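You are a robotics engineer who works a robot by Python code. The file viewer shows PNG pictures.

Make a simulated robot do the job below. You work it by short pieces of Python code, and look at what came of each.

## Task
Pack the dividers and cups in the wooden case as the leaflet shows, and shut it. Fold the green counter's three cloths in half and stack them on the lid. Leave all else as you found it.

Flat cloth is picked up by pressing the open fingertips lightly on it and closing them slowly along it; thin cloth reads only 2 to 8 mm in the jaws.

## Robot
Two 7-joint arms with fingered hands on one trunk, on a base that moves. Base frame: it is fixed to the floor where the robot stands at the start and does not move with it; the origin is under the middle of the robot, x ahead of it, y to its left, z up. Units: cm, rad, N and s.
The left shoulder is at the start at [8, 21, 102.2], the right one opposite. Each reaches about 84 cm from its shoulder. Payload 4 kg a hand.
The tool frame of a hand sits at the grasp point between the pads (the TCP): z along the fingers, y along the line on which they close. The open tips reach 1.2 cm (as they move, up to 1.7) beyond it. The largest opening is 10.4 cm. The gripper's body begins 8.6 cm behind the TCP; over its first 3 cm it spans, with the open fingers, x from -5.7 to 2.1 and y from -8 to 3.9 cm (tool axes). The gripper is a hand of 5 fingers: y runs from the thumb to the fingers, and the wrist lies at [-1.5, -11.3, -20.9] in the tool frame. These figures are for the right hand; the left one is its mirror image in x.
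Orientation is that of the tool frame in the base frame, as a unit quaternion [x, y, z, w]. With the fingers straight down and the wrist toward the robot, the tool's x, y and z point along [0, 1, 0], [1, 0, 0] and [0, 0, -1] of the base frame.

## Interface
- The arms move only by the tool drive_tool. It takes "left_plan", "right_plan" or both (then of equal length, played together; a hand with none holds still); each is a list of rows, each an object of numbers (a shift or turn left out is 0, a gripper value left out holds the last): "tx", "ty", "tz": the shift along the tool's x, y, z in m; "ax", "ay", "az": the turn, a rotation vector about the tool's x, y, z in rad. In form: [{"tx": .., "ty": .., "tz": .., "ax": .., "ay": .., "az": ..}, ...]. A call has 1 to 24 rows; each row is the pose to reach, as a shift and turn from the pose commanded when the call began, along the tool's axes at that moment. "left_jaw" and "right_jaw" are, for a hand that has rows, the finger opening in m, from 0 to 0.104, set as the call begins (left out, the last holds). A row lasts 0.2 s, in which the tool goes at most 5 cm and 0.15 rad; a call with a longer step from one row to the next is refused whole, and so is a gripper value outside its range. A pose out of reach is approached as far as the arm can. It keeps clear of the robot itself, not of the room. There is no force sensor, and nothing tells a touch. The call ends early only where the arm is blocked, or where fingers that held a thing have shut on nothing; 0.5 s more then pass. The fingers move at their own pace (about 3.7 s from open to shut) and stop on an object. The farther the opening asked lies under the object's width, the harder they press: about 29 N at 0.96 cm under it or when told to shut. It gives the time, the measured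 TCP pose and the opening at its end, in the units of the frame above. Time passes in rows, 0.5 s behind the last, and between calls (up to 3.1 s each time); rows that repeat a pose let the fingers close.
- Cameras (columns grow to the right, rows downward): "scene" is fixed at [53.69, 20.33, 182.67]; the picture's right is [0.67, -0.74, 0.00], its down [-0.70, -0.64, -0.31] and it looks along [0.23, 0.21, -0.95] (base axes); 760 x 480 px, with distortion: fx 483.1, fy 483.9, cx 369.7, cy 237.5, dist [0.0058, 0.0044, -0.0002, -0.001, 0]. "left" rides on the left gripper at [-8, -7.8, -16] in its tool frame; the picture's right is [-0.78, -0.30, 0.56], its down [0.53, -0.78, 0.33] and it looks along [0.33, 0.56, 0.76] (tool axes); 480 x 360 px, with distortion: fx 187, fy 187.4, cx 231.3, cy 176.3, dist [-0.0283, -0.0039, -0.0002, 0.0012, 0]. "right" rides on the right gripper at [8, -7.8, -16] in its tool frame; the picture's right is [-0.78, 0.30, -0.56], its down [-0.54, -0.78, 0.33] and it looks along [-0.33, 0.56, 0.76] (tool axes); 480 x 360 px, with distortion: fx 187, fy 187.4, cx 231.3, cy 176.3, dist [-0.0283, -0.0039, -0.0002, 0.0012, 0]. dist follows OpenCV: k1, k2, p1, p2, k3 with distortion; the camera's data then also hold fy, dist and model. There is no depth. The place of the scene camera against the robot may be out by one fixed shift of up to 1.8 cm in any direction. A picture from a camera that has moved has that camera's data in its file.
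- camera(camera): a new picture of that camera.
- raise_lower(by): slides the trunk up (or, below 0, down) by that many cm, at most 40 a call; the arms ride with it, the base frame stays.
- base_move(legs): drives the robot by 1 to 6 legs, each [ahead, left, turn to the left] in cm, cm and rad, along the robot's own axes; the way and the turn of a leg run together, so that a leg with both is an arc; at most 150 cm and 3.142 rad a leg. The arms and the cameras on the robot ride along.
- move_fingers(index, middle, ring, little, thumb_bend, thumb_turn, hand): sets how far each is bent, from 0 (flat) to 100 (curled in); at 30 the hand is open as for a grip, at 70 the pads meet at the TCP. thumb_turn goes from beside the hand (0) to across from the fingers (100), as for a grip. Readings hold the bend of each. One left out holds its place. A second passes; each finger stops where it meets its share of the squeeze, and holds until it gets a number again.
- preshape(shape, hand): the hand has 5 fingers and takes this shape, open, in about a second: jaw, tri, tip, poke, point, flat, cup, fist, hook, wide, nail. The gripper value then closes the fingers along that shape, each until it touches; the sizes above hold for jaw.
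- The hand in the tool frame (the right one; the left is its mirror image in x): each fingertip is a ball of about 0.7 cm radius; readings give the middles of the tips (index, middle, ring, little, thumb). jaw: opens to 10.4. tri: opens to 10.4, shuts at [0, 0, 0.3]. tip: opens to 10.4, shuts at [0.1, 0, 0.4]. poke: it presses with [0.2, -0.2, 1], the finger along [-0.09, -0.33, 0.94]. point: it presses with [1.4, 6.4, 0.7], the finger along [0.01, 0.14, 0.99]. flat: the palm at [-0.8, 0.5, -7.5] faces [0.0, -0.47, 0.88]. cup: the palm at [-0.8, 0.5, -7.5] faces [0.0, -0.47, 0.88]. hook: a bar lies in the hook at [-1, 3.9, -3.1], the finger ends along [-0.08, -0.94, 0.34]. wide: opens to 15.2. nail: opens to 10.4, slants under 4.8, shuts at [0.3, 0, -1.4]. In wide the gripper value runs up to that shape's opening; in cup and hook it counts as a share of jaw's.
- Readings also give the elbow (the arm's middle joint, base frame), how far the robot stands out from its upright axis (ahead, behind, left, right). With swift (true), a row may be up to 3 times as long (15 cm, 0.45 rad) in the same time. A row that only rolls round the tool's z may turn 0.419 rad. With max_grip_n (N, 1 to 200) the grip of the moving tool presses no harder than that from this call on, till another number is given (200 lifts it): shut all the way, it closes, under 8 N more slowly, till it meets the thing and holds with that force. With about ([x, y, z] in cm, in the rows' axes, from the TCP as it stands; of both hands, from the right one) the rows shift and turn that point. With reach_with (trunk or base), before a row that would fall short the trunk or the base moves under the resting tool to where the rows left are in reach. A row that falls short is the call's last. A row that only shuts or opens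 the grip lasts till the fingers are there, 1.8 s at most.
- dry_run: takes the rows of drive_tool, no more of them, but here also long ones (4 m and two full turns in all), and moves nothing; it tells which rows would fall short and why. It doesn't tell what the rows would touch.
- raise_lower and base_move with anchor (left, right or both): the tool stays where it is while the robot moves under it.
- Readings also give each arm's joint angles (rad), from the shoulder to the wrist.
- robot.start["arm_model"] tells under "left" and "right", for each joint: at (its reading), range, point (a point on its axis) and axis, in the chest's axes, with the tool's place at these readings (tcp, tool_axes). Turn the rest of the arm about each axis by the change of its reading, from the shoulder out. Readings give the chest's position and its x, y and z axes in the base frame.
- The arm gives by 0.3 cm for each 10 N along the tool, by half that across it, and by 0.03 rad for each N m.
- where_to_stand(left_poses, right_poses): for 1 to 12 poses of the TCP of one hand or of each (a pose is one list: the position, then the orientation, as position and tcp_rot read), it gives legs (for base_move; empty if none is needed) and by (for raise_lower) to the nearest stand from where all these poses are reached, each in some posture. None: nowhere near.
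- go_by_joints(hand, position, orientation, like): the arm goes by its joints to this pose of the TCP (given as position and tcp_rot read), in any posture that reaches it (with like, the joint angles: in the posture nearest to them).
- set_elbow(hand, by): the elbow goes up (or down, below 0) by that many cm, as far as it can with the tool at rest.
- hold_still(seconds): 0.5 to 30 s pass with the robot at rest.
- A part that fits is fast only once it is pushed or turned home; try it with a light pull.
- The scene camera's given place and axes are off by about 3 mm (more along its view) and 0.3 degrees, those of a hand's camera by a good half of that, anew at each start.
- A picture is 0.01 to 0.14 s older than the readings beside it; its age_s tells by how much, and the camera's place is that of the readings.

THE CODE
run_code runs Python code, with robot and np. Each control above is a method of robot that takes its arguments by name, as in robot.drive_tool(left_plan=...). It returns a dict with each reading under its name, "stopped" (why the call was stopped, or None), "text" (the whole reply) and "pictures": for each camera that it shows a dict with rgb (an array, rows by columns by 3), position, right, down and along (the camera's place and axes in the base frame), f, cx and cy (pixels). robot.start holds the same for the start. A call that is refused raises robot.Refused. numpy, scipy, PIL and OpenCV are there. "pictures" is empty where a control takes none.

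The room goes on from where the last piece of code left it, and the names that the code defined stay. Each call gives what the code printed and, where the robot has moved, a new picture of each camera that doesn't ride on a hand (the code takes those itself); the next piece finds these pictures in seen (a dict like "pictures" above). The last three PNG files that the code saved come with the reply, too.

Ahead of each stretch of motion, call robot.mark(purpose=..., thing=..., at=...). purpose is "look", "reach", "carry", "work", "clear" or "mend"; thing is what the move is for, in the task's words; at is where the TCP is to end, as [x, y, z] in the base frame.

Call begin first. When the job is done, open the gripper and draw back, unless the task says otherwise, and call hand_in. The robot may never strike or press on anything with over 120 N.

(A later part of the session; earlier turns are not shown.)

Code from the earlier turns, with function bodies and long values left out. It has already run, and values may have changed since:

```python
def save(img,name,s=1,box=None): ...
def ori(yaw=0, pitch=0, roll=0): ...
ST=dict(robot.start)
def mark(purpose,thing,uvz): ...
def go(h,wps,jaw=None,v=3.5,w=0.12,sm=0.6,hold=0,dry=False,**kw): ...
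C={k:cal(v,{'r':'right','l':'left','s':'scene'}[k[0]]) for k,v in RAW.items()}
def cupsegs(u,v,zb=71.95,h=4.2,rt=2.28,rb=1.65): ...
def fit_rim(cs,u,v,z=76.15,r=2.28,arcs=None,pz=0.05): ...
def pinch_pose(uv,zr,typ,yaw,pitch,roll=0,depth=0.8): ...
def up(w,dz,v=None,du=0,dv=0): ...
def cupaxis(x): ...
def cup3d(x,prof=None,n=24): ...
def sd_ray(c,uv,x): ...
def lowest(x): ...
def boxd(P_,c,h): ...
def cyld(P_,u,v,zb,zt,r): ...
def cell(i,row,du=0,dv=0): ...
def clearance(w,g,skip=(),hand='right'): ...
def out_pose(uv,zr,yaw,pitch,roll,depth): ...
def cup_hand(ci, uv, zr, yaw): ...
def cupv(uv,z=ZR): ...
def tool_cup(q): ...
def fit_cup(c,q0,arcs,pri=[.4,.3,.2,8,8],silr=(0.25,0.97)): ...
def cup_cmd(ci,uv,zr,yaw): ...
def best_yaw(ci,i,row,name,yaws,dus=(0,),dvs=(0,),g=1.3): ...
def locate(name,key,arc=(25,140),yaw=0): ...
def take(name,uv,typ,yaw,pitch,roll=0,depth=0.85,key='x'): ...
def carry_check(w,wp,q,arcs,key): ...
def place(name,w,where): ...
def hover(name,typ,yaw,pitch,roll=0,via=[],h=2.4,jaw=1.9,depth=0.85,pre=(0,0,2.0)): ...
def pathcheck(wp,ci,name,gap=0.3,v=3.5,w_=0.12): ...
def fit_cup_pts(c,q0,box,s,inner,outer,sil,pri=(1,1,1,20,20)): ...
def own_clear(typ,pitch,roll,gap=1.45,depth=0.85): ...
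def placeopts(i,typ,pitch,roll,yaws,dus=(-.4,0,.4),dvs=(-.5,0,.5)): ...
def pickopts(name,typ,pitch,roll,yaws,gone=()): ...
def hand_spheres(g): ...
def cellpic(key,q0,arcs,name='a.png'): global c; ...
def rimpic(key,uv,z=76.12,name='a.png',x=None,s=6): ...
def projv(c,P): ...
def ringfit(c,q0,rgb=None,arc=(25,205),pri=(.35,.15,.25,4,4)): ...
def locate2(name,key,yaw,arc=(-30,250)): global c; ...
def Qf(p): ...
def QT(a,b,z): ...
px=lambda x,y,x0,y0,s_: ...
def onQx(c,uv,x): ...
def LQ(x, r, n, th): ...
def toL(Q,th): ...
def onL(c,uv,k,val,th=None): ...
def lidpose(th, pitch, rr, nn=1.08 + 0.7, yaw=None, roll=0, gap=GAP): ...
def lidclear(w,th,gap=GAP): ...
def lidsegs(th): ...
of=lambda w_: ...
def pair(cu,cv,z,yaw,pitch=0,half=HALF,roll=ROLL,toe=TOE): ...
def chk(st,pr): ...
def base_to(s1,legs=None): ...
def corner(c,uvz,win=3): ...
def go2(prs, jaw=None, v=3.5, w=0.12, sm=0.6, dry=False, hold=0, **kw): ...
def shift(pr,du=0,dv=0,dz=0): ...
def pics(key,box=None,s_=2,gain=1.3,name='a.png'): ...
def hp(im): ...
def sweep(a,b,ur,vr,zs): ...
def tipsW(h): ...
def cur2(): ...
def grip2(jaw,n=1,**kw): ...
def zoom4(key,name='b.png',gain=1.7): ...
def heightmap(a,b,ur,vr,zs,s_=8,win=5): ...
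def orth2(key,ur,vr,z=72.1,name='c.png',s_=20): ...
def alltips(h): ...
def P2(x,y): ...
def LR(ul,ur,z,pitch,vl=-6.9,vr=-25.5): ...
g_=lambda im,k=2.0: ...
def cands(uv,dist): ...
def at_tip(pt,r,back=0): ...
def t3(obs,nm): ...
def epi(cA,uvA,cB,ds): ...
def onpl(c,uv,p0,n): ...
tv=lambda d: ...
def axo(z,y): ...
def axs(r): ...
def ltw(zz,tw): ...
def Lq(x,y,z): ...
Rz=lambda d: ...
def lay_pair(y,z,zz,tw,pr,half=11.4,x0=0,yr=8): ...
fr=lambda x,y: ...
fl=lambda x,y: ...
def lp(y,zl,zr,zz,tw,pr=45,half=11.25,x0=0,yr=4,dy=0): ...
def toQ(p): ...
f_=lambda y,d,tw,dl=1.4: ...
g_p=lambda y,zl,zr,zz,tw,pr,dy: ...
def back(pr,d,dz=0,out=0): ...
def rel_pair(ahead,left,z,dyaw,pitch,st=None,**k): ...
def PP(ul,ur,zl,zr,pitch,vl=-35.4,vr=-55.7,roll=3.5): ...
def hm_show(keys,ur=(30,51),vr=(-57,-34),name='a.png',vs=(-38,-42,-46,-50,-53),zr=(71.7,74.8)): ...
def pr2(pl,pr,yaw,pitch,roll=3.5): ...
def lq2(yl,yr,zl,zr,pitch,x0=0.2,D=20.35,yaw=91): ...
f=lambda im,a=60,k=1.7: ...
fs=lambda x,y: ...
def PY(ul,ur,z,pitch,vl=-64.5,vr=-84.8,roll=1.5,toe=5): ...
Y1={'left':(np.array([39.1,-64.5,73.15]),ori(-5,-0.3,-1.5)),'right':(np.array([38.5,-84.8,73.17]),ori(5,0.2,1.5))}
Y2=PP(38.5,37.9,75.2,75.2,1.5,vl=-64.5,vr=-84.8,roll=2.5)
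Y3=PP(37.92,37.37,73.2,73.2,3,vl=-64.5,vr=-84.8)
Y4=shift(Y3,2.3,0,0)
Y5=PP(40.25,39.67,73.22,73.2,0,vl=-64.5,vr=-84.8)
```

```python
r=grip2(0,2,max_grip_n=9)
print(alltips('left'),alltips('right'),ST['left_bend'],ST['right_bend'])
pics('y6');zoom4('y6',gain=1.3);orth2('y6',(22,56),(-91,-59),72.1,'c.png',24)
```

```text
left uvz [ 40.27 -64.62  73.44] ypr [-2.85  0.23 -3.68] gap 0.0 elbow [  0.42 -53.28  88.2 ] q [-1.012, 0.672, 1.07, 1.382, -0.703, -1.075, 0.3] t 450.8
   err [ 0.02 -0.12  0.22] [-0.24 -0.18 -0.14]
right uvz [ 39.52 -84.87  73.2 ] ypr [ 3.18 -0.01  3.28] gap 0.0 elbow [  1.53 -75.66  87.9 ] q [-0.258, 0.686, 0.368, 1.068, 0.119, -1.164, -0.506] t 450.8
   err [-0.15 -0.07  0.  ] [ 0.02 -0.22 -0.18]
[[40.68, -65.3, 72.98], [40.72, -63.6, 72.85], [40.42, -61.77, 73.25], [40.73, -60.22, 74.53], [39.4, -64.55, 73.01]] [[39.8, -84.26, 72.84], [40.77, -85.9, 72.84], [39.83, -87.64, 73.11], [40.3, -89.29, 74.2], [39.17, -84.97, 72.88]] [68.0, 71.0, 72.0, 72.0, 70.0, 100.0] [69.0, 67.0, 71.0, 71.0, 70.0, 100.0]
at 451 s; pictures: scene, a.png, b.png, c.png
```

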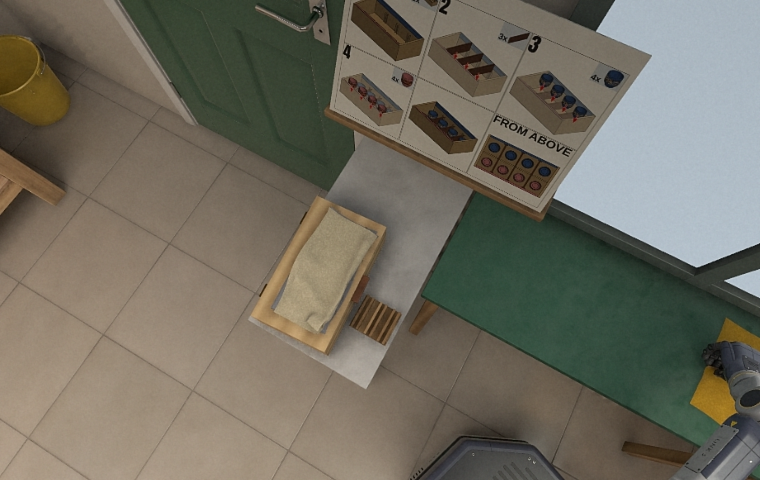

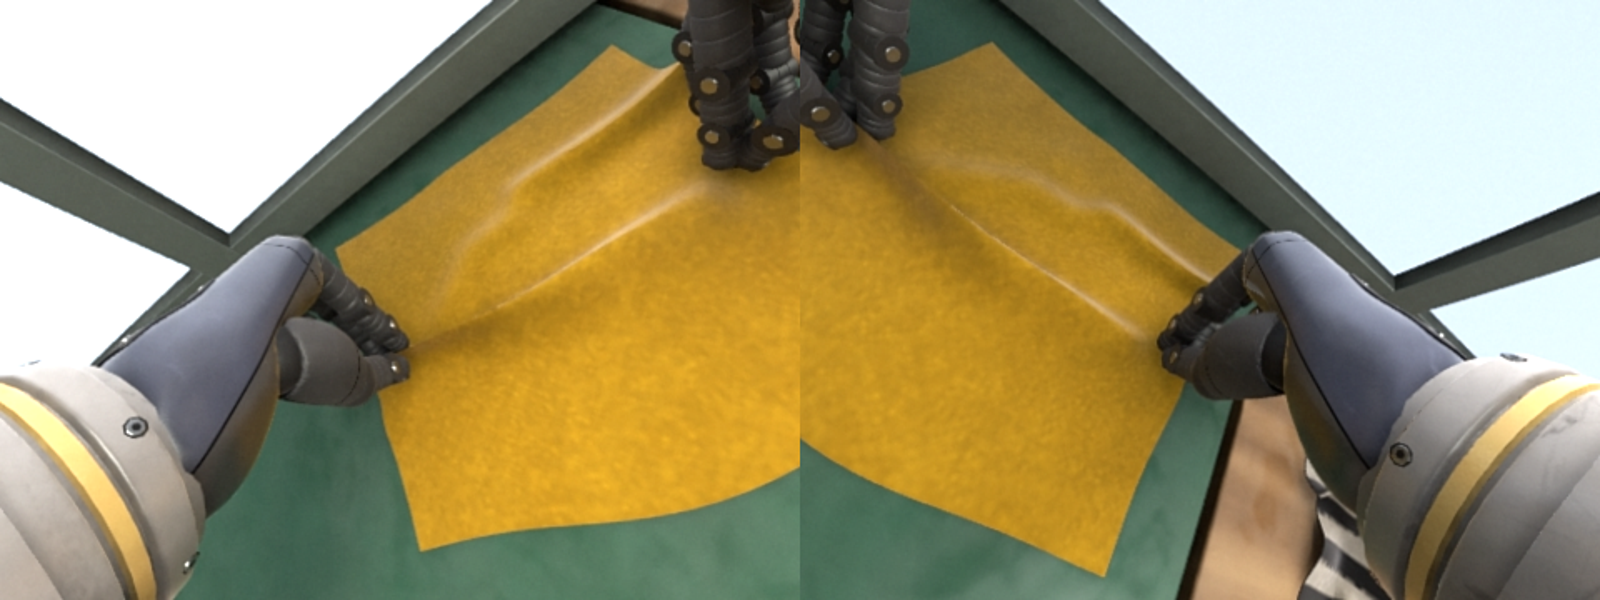

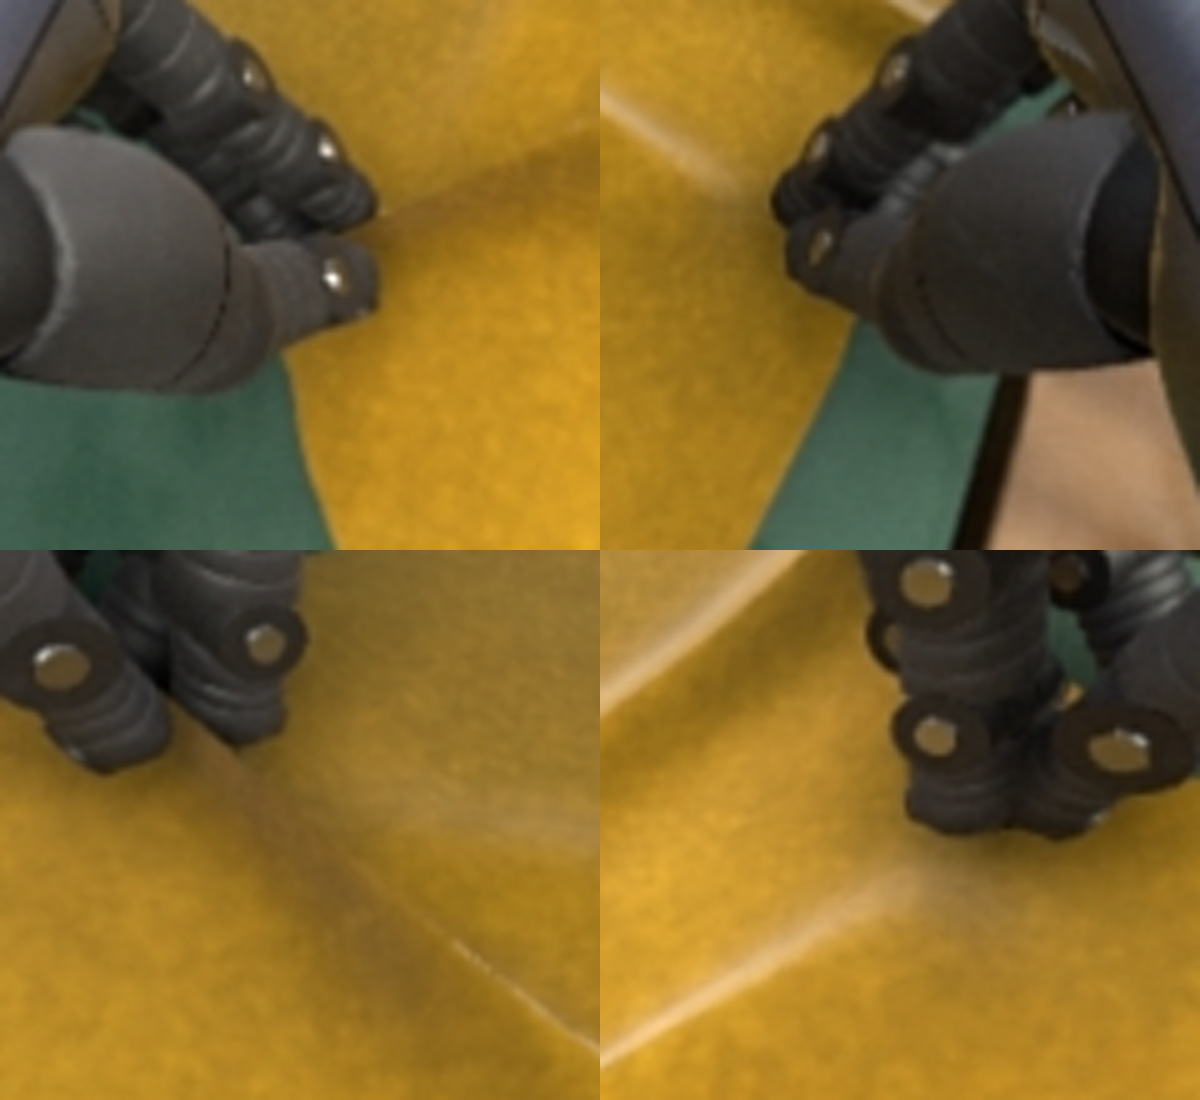

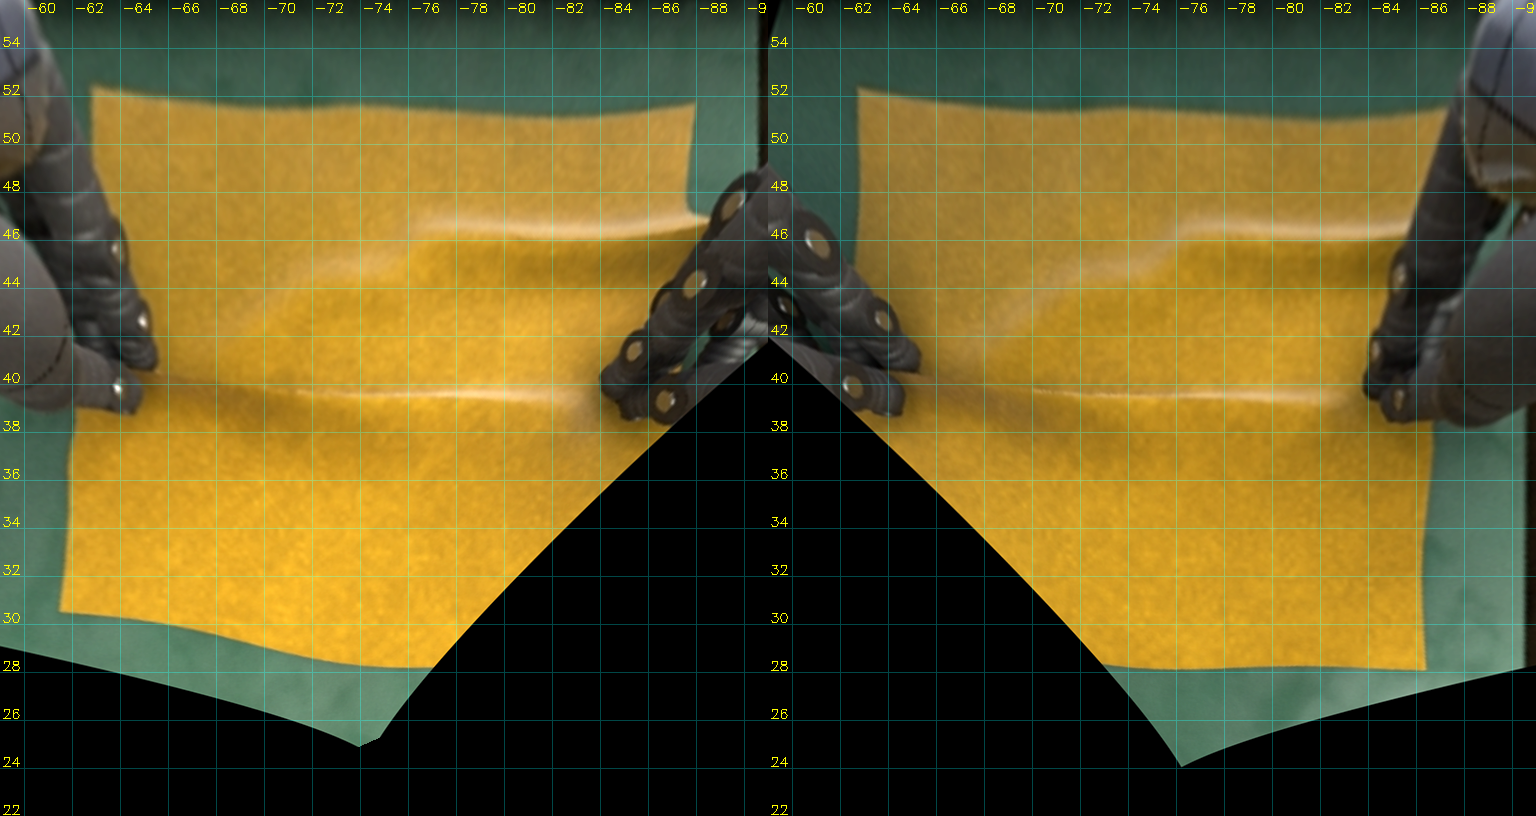

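```python
Y6=shift(Y5,0,0,4)
mark('carry','yellow cloth',Y6['right'][0])
r=go2([(shift(Y5,0,0,1),0.4),(Y6,0.8)])
print(alltips('left'),alltips('right'),ST['left_bend'],ST['right_bend'])
pics('y7');zoom4('y7',gain=1.3);orth2('y7',(22,56),(-91,-59),72.1,'c.png',24)
```

```text
left uvz [ 40.2  -64.63  77.27] ypr [-3.01 -0.   -3.58] gap 0.0 elbow [  0.7  -54.68  89.3 ] q [-1.014, 0.737, 1.056, 1.456, -0.733, -1.171, 0.244] t 452.9
   err [-0.05 -0.13  0.05] [ 0.   -0.08  0.01]
right uvz [ 39.64 -84.96  77.16] ypr [3.18 0.06 3.19] gap 0.0 elbow [  2.43 -75.77  88.5 ] q [-0.258, 0.726, 0.356, 1.145, 0.101, -1.272, -0.475] t 452.9
   err [-0.03 -0.16 -0.04] [-0.05 -0.31 -0.18]
[[40.62, -65.31, 76.81], [40.65, -63.62, 76.68], [40.36, -61.78, 77.08], [40.68, -60.23, 78.37], [39.33, -64.56, 76.85]] [[40.12, -84.31, 76.85], [41.12, -85.93, 76.8], [40.24, -87.67, 77.02], [40.42, -89.38, 78.16], [39.26, -85.11, 76.94]] [68.0, 70.0, 72.0, 72.0, 70.0, 100.0] [70.0, 65.0, 71.0, 71.0, 70.0, 100.0]
at 453 s; pictures: scene, a.png, b.png, c.png
```

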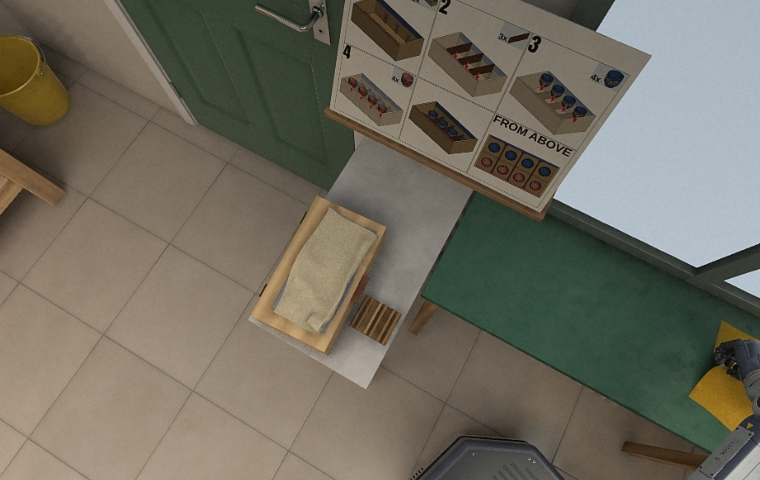

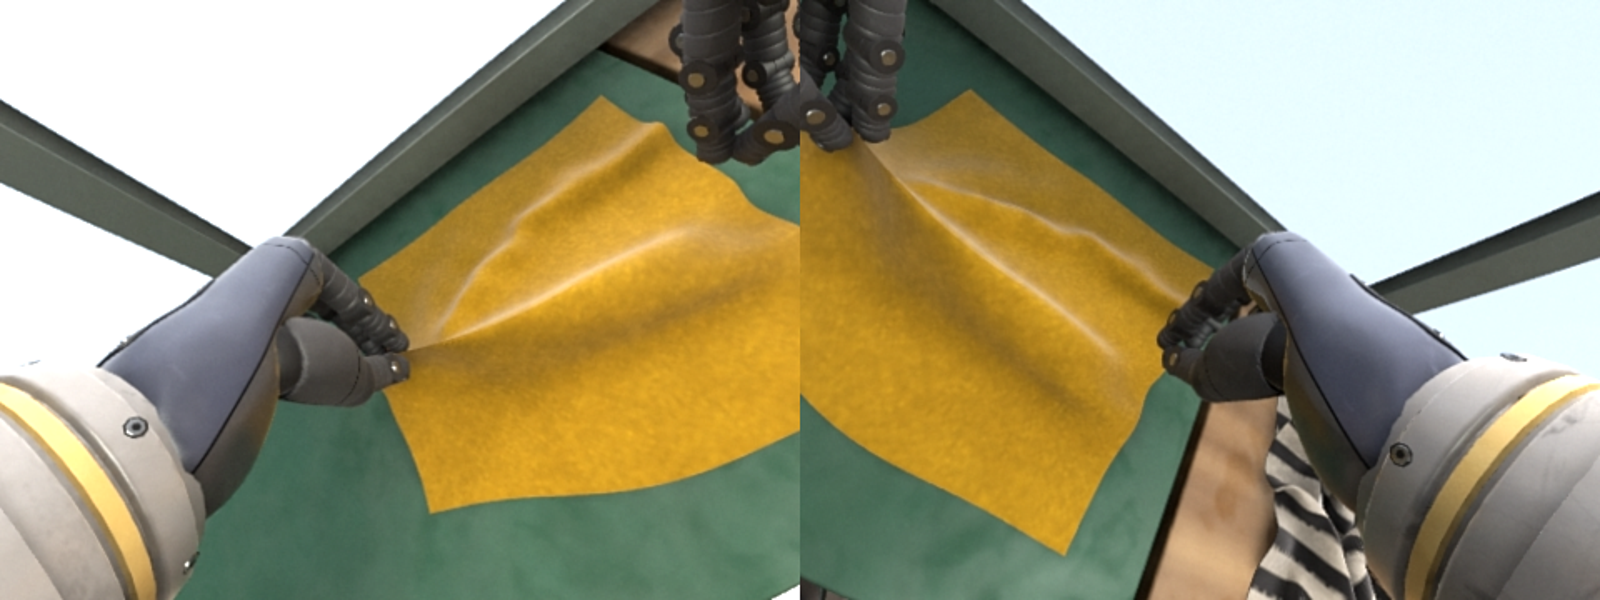

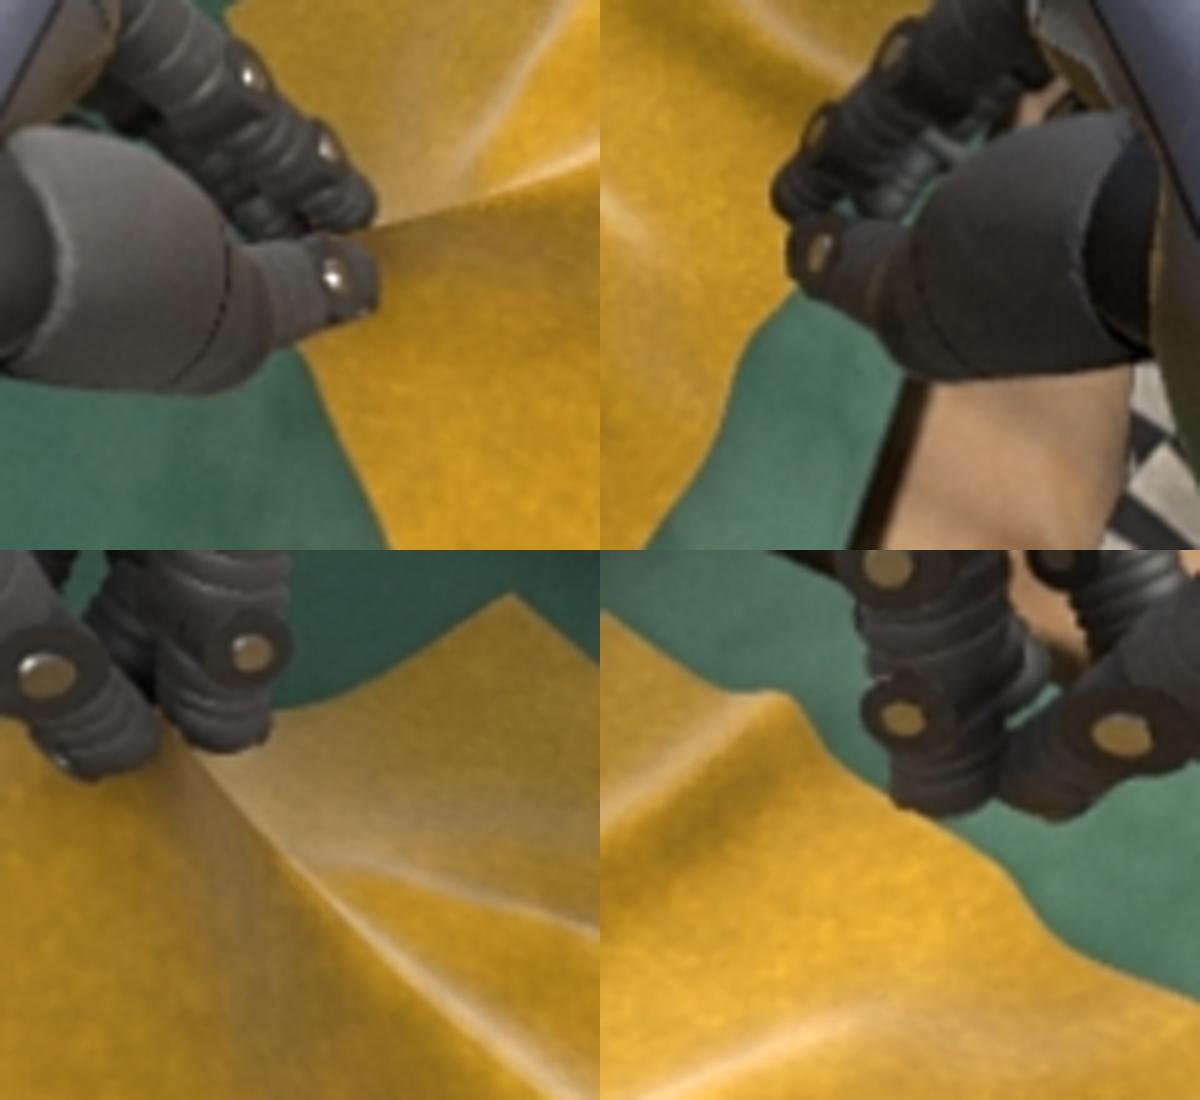

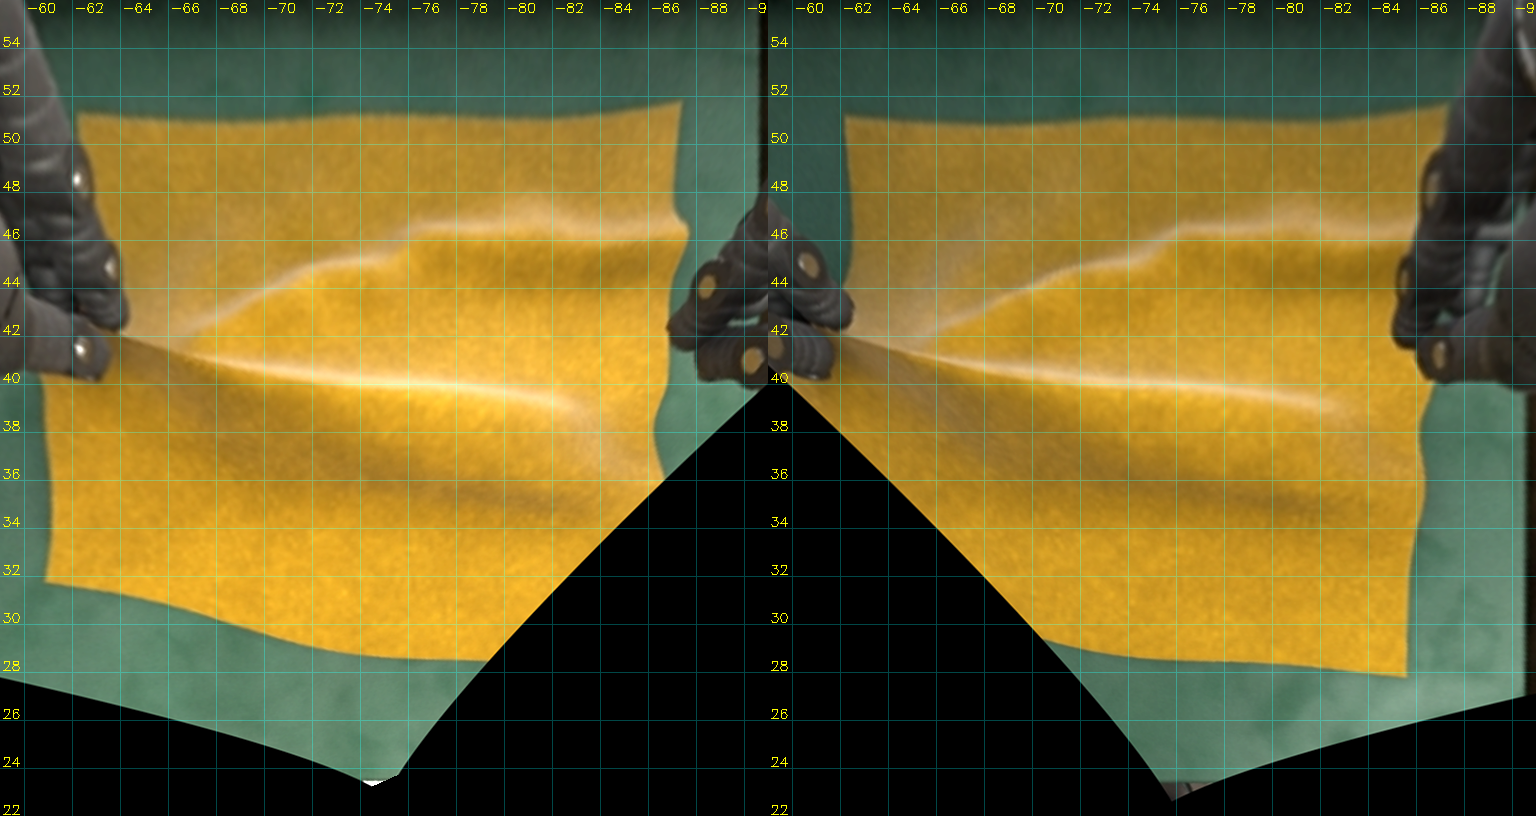

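```python
Rg=(np.array([40.0,-83.8,73.17]),ori(4,0.8,3))
mark('mend','yellow cloth',Rg[0])
r=go('right',[up(Rg,2.4,0.22),up(Rg,0.8,0.6),up(Rg,0,0.4)],jaw=5.2)
print(alltips('right'))
pics('y8');orth2('y8',(22,56),(-91,-59),72.1,'c.png',24)
```

```text
right uvz [ 39.97 -83.97  73.25] ypr [3.74 0.69 2.93] gap 5.24 elbow [  1.36 -75.51  87.7 ] q [-0.271, 0.681, 0.354, 1.072, 0.124, -1.147, -0.492] t 456.2
   err [-0.03 -0.17  0.08] [ 0.1  -0.08  0.27]
[[43.25, -83.14, 72.91], [43.4, -84.78, 72.85], [43.45, -86.48, 73.12], [43.85, -88.03, 74.25], [36.61, -84.07, 72.87]]
at 456 s; pictures: scene, a.png, c.png
```

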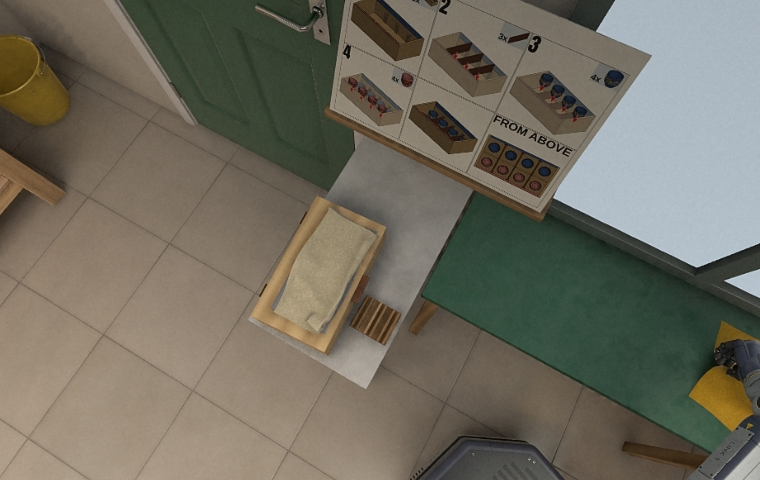

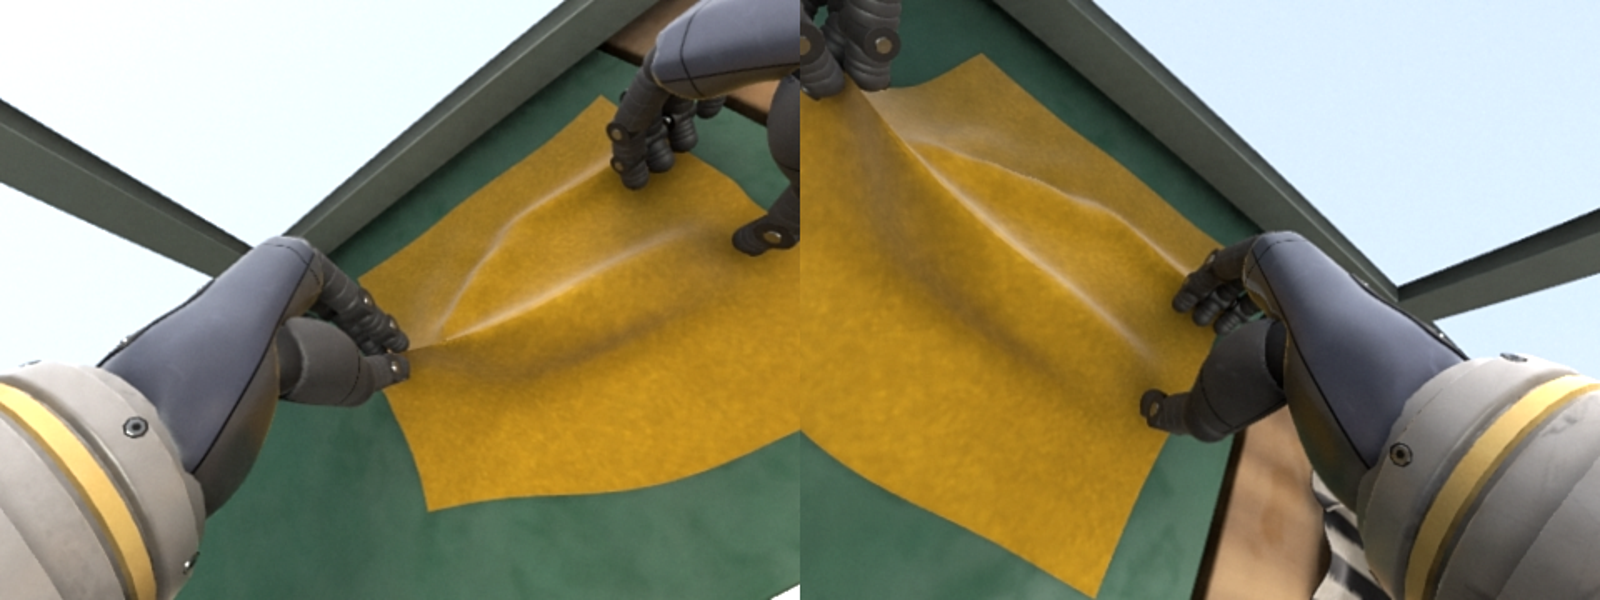

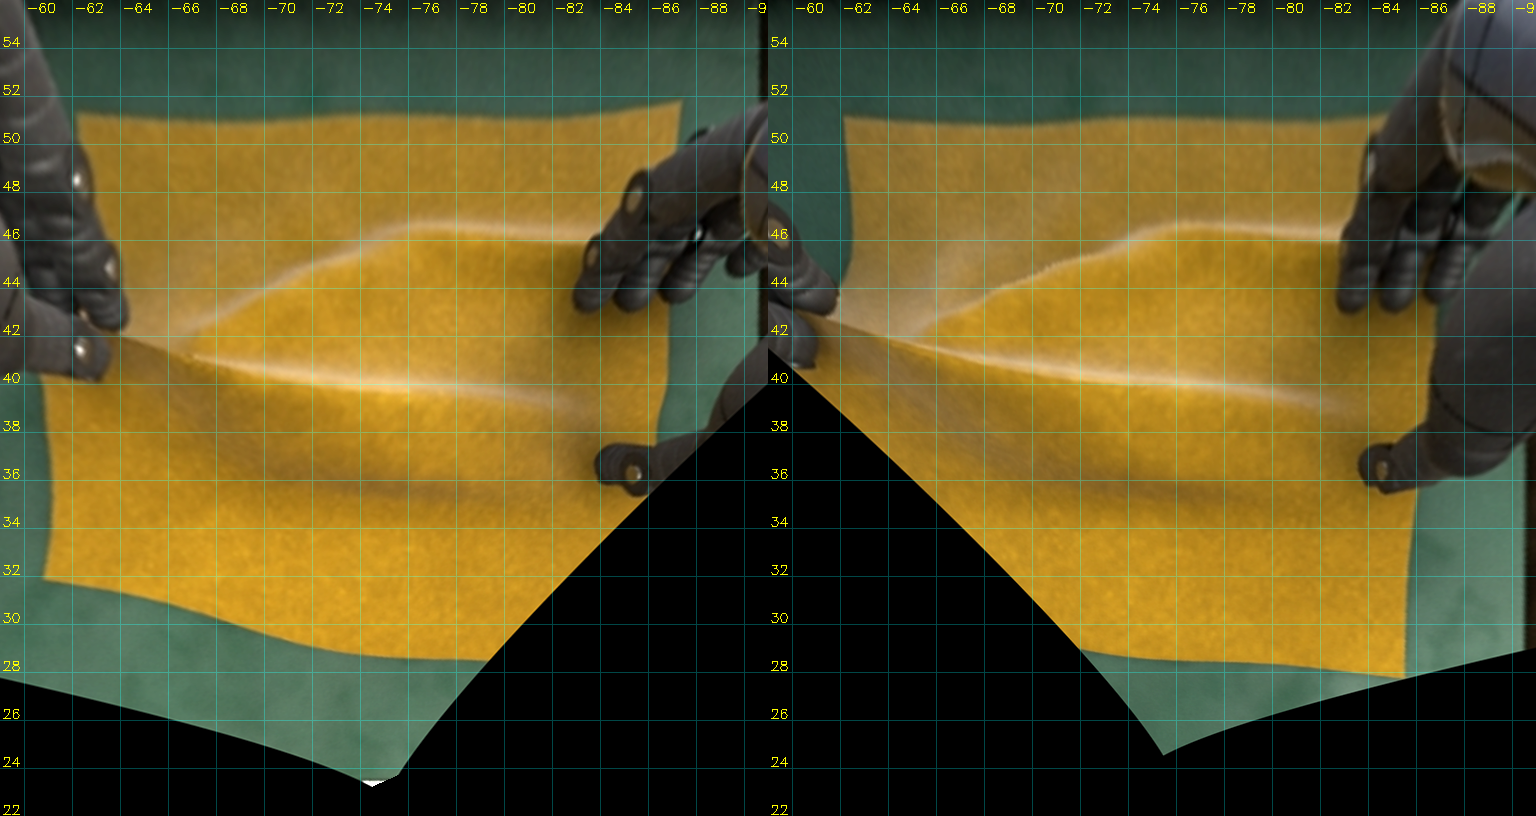

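```python
Rg2=(np.array([40.0,-83.8,73.1]),ori(4,0.8,3))
r=go('right',[Rg2],jaw=2.5,hold=4)
print(alltips('right'),ST['right_bend'])
pics('y9');orth2('y9',(22,56),(-91,-59),72.1,'c.png',24)
save(np.hstack([g_(C['ly9']['rgb'],1.3)[70:200,340:480],g_(C['ry9']['rgb'],1.3)[150:280,160:300]]),'b.png',5.5)
```

```text
right uvz [ 40.04 -83.94  73.19] ypr [3.73 0.85 2.9 ] gap 1.92 elbow [  1.36 -75.51  87.7 ] q [-0.272, 0.679, 0.354, 1.072, 0.126, -1.143, -0.496] t 458.5
   err [ 0.04 -0.14  0.09] [-0.06 -0.1   0.26]
[[41.37, -83.33, 72.85], [41.75, -84.91, 72.86], [41.24, -86.62, 73.04], [41.59, -88.08, 74.18], [38.56, -84.08, 72.93]] [64.0, 63.0, 67.0, 67.0, 62.0, 100.0]
at 459 s; pictures: scene, a.png, c.png, b.png
```

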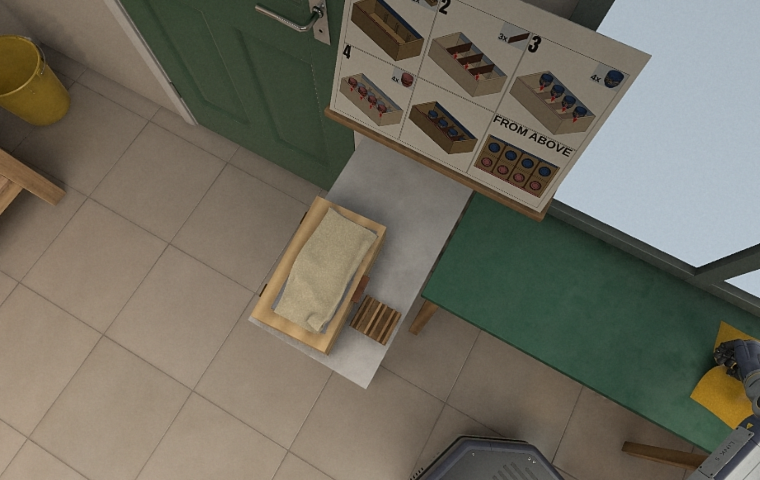

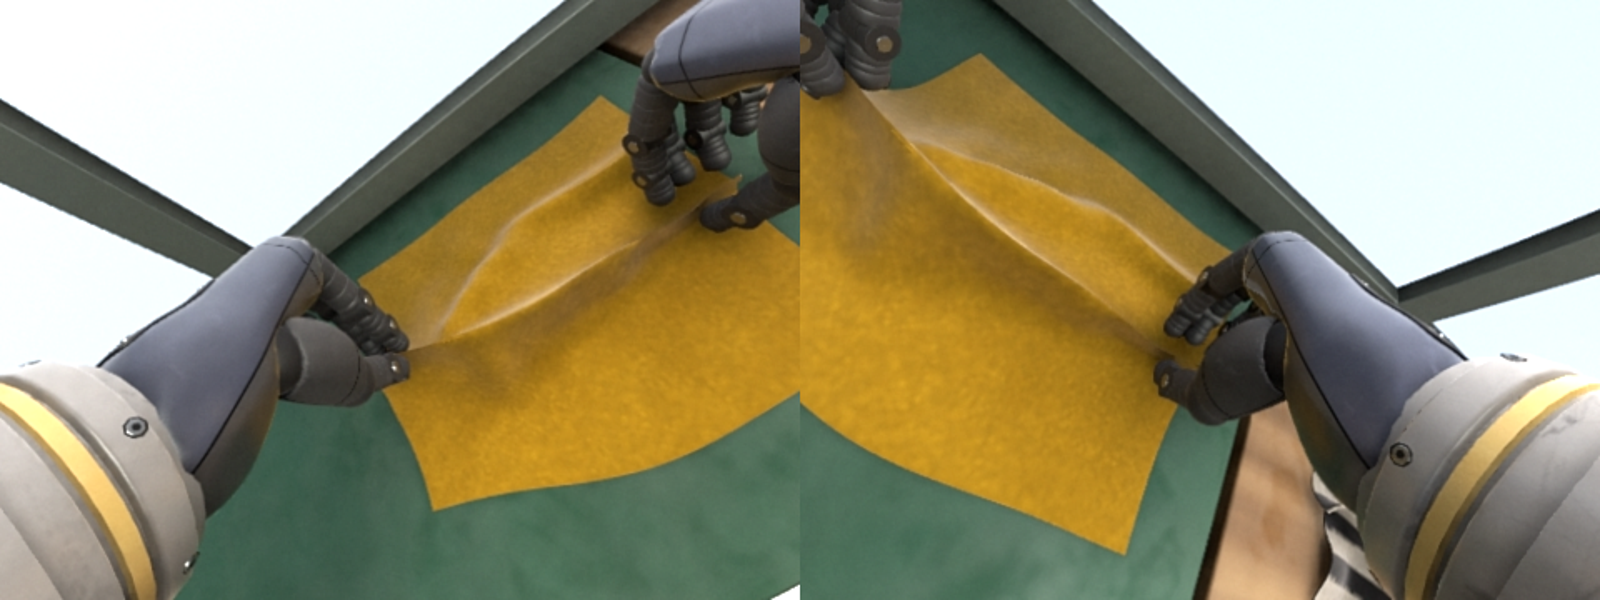

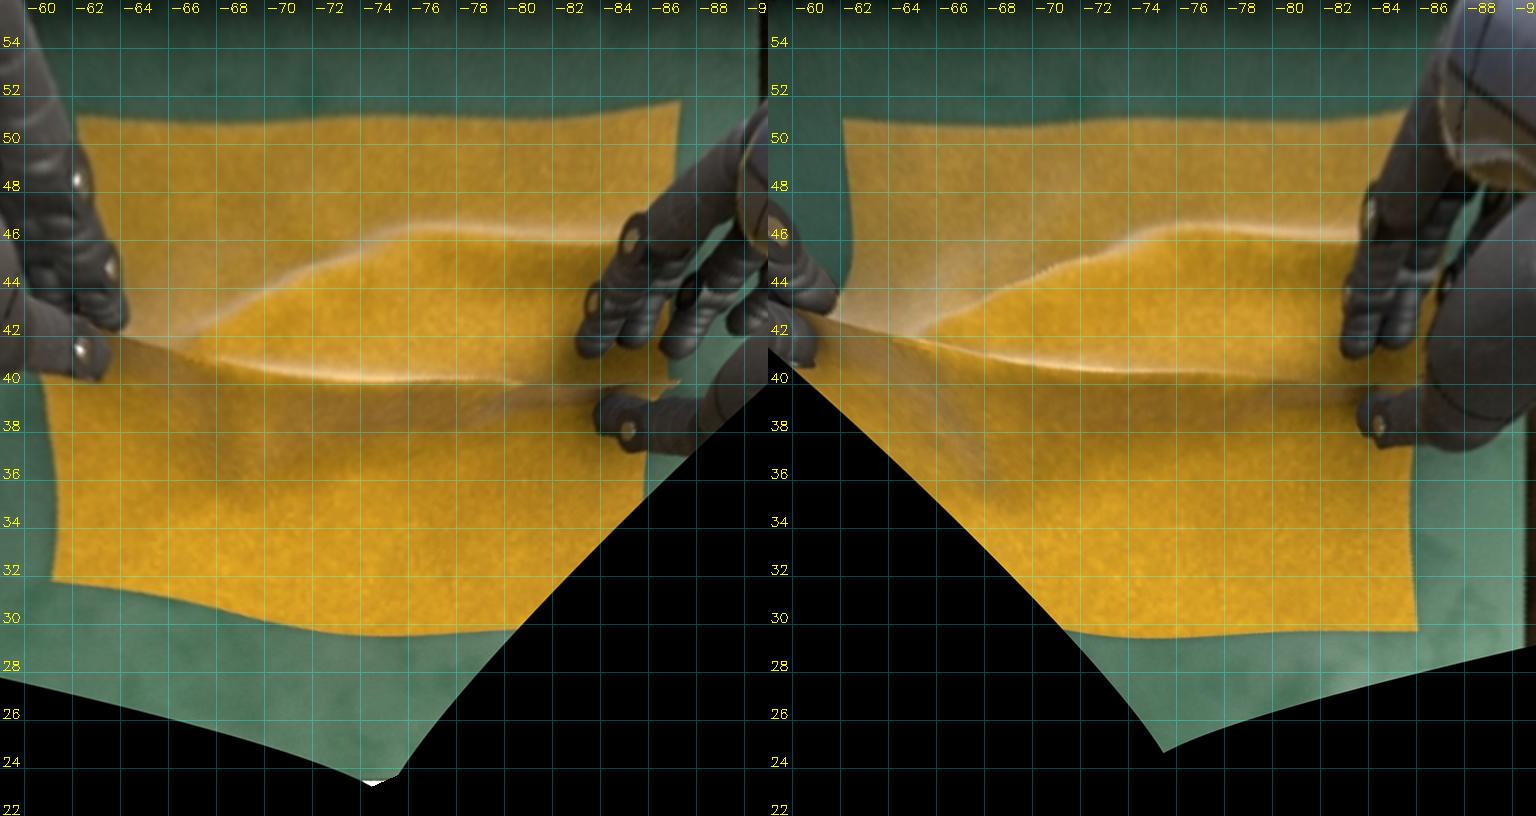

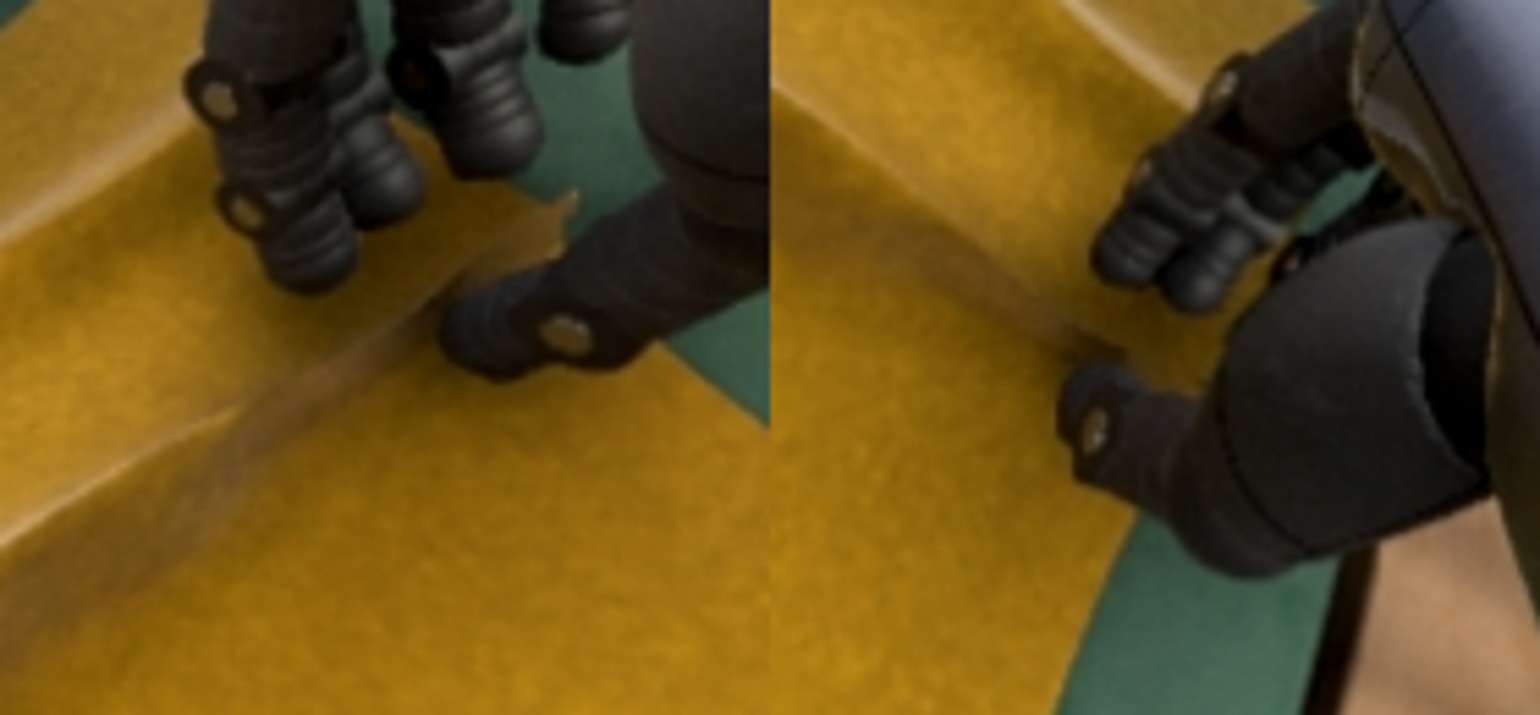

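```python
Rg3=(np.array([40.0,-83.8,73.15]),ori(4,0.5,3))
r=go('right',[Rg3],jaw=0,hold=6,max_grip_n=9)
print(alltips('right'),ST['right_bend'])
pics('y10');orth2('y10',(22,56),(-91,-59),72.1,'c.png',24)
save(np.hstack([g_(C['ly10']['rgb'],1.3)[70:200,340:480],g_(C['ry10']['rgb'],1.3)[150:280,160:300]]),'b.png',5.5)
```

```text
right uvz [ 39.95 -83.91  73.17] ypr [3.73 0.78 3.  ] gap 0.74 elbow [  1.36 -75.51  87.7 ] q [-0.272, 0.679, 0.354, 1.072, 0.124, -1.145, -0.492] t 460.5
   err [-0.05 -0.11  0.02] [-0.3  -0.01  0.25]
[[40.77, -83.24, 72.97], [40.79, -84.95, 72.81], [40.48, -86.53, 72.92], [40.81, -88.22, 74.11], [39.3, -83.88, 73.12]] [70.0, 70.0, 71.0, 71.0, 67.0, 100.0]
at 461 s; pictures: scene, a.png, c.png, b.png
```

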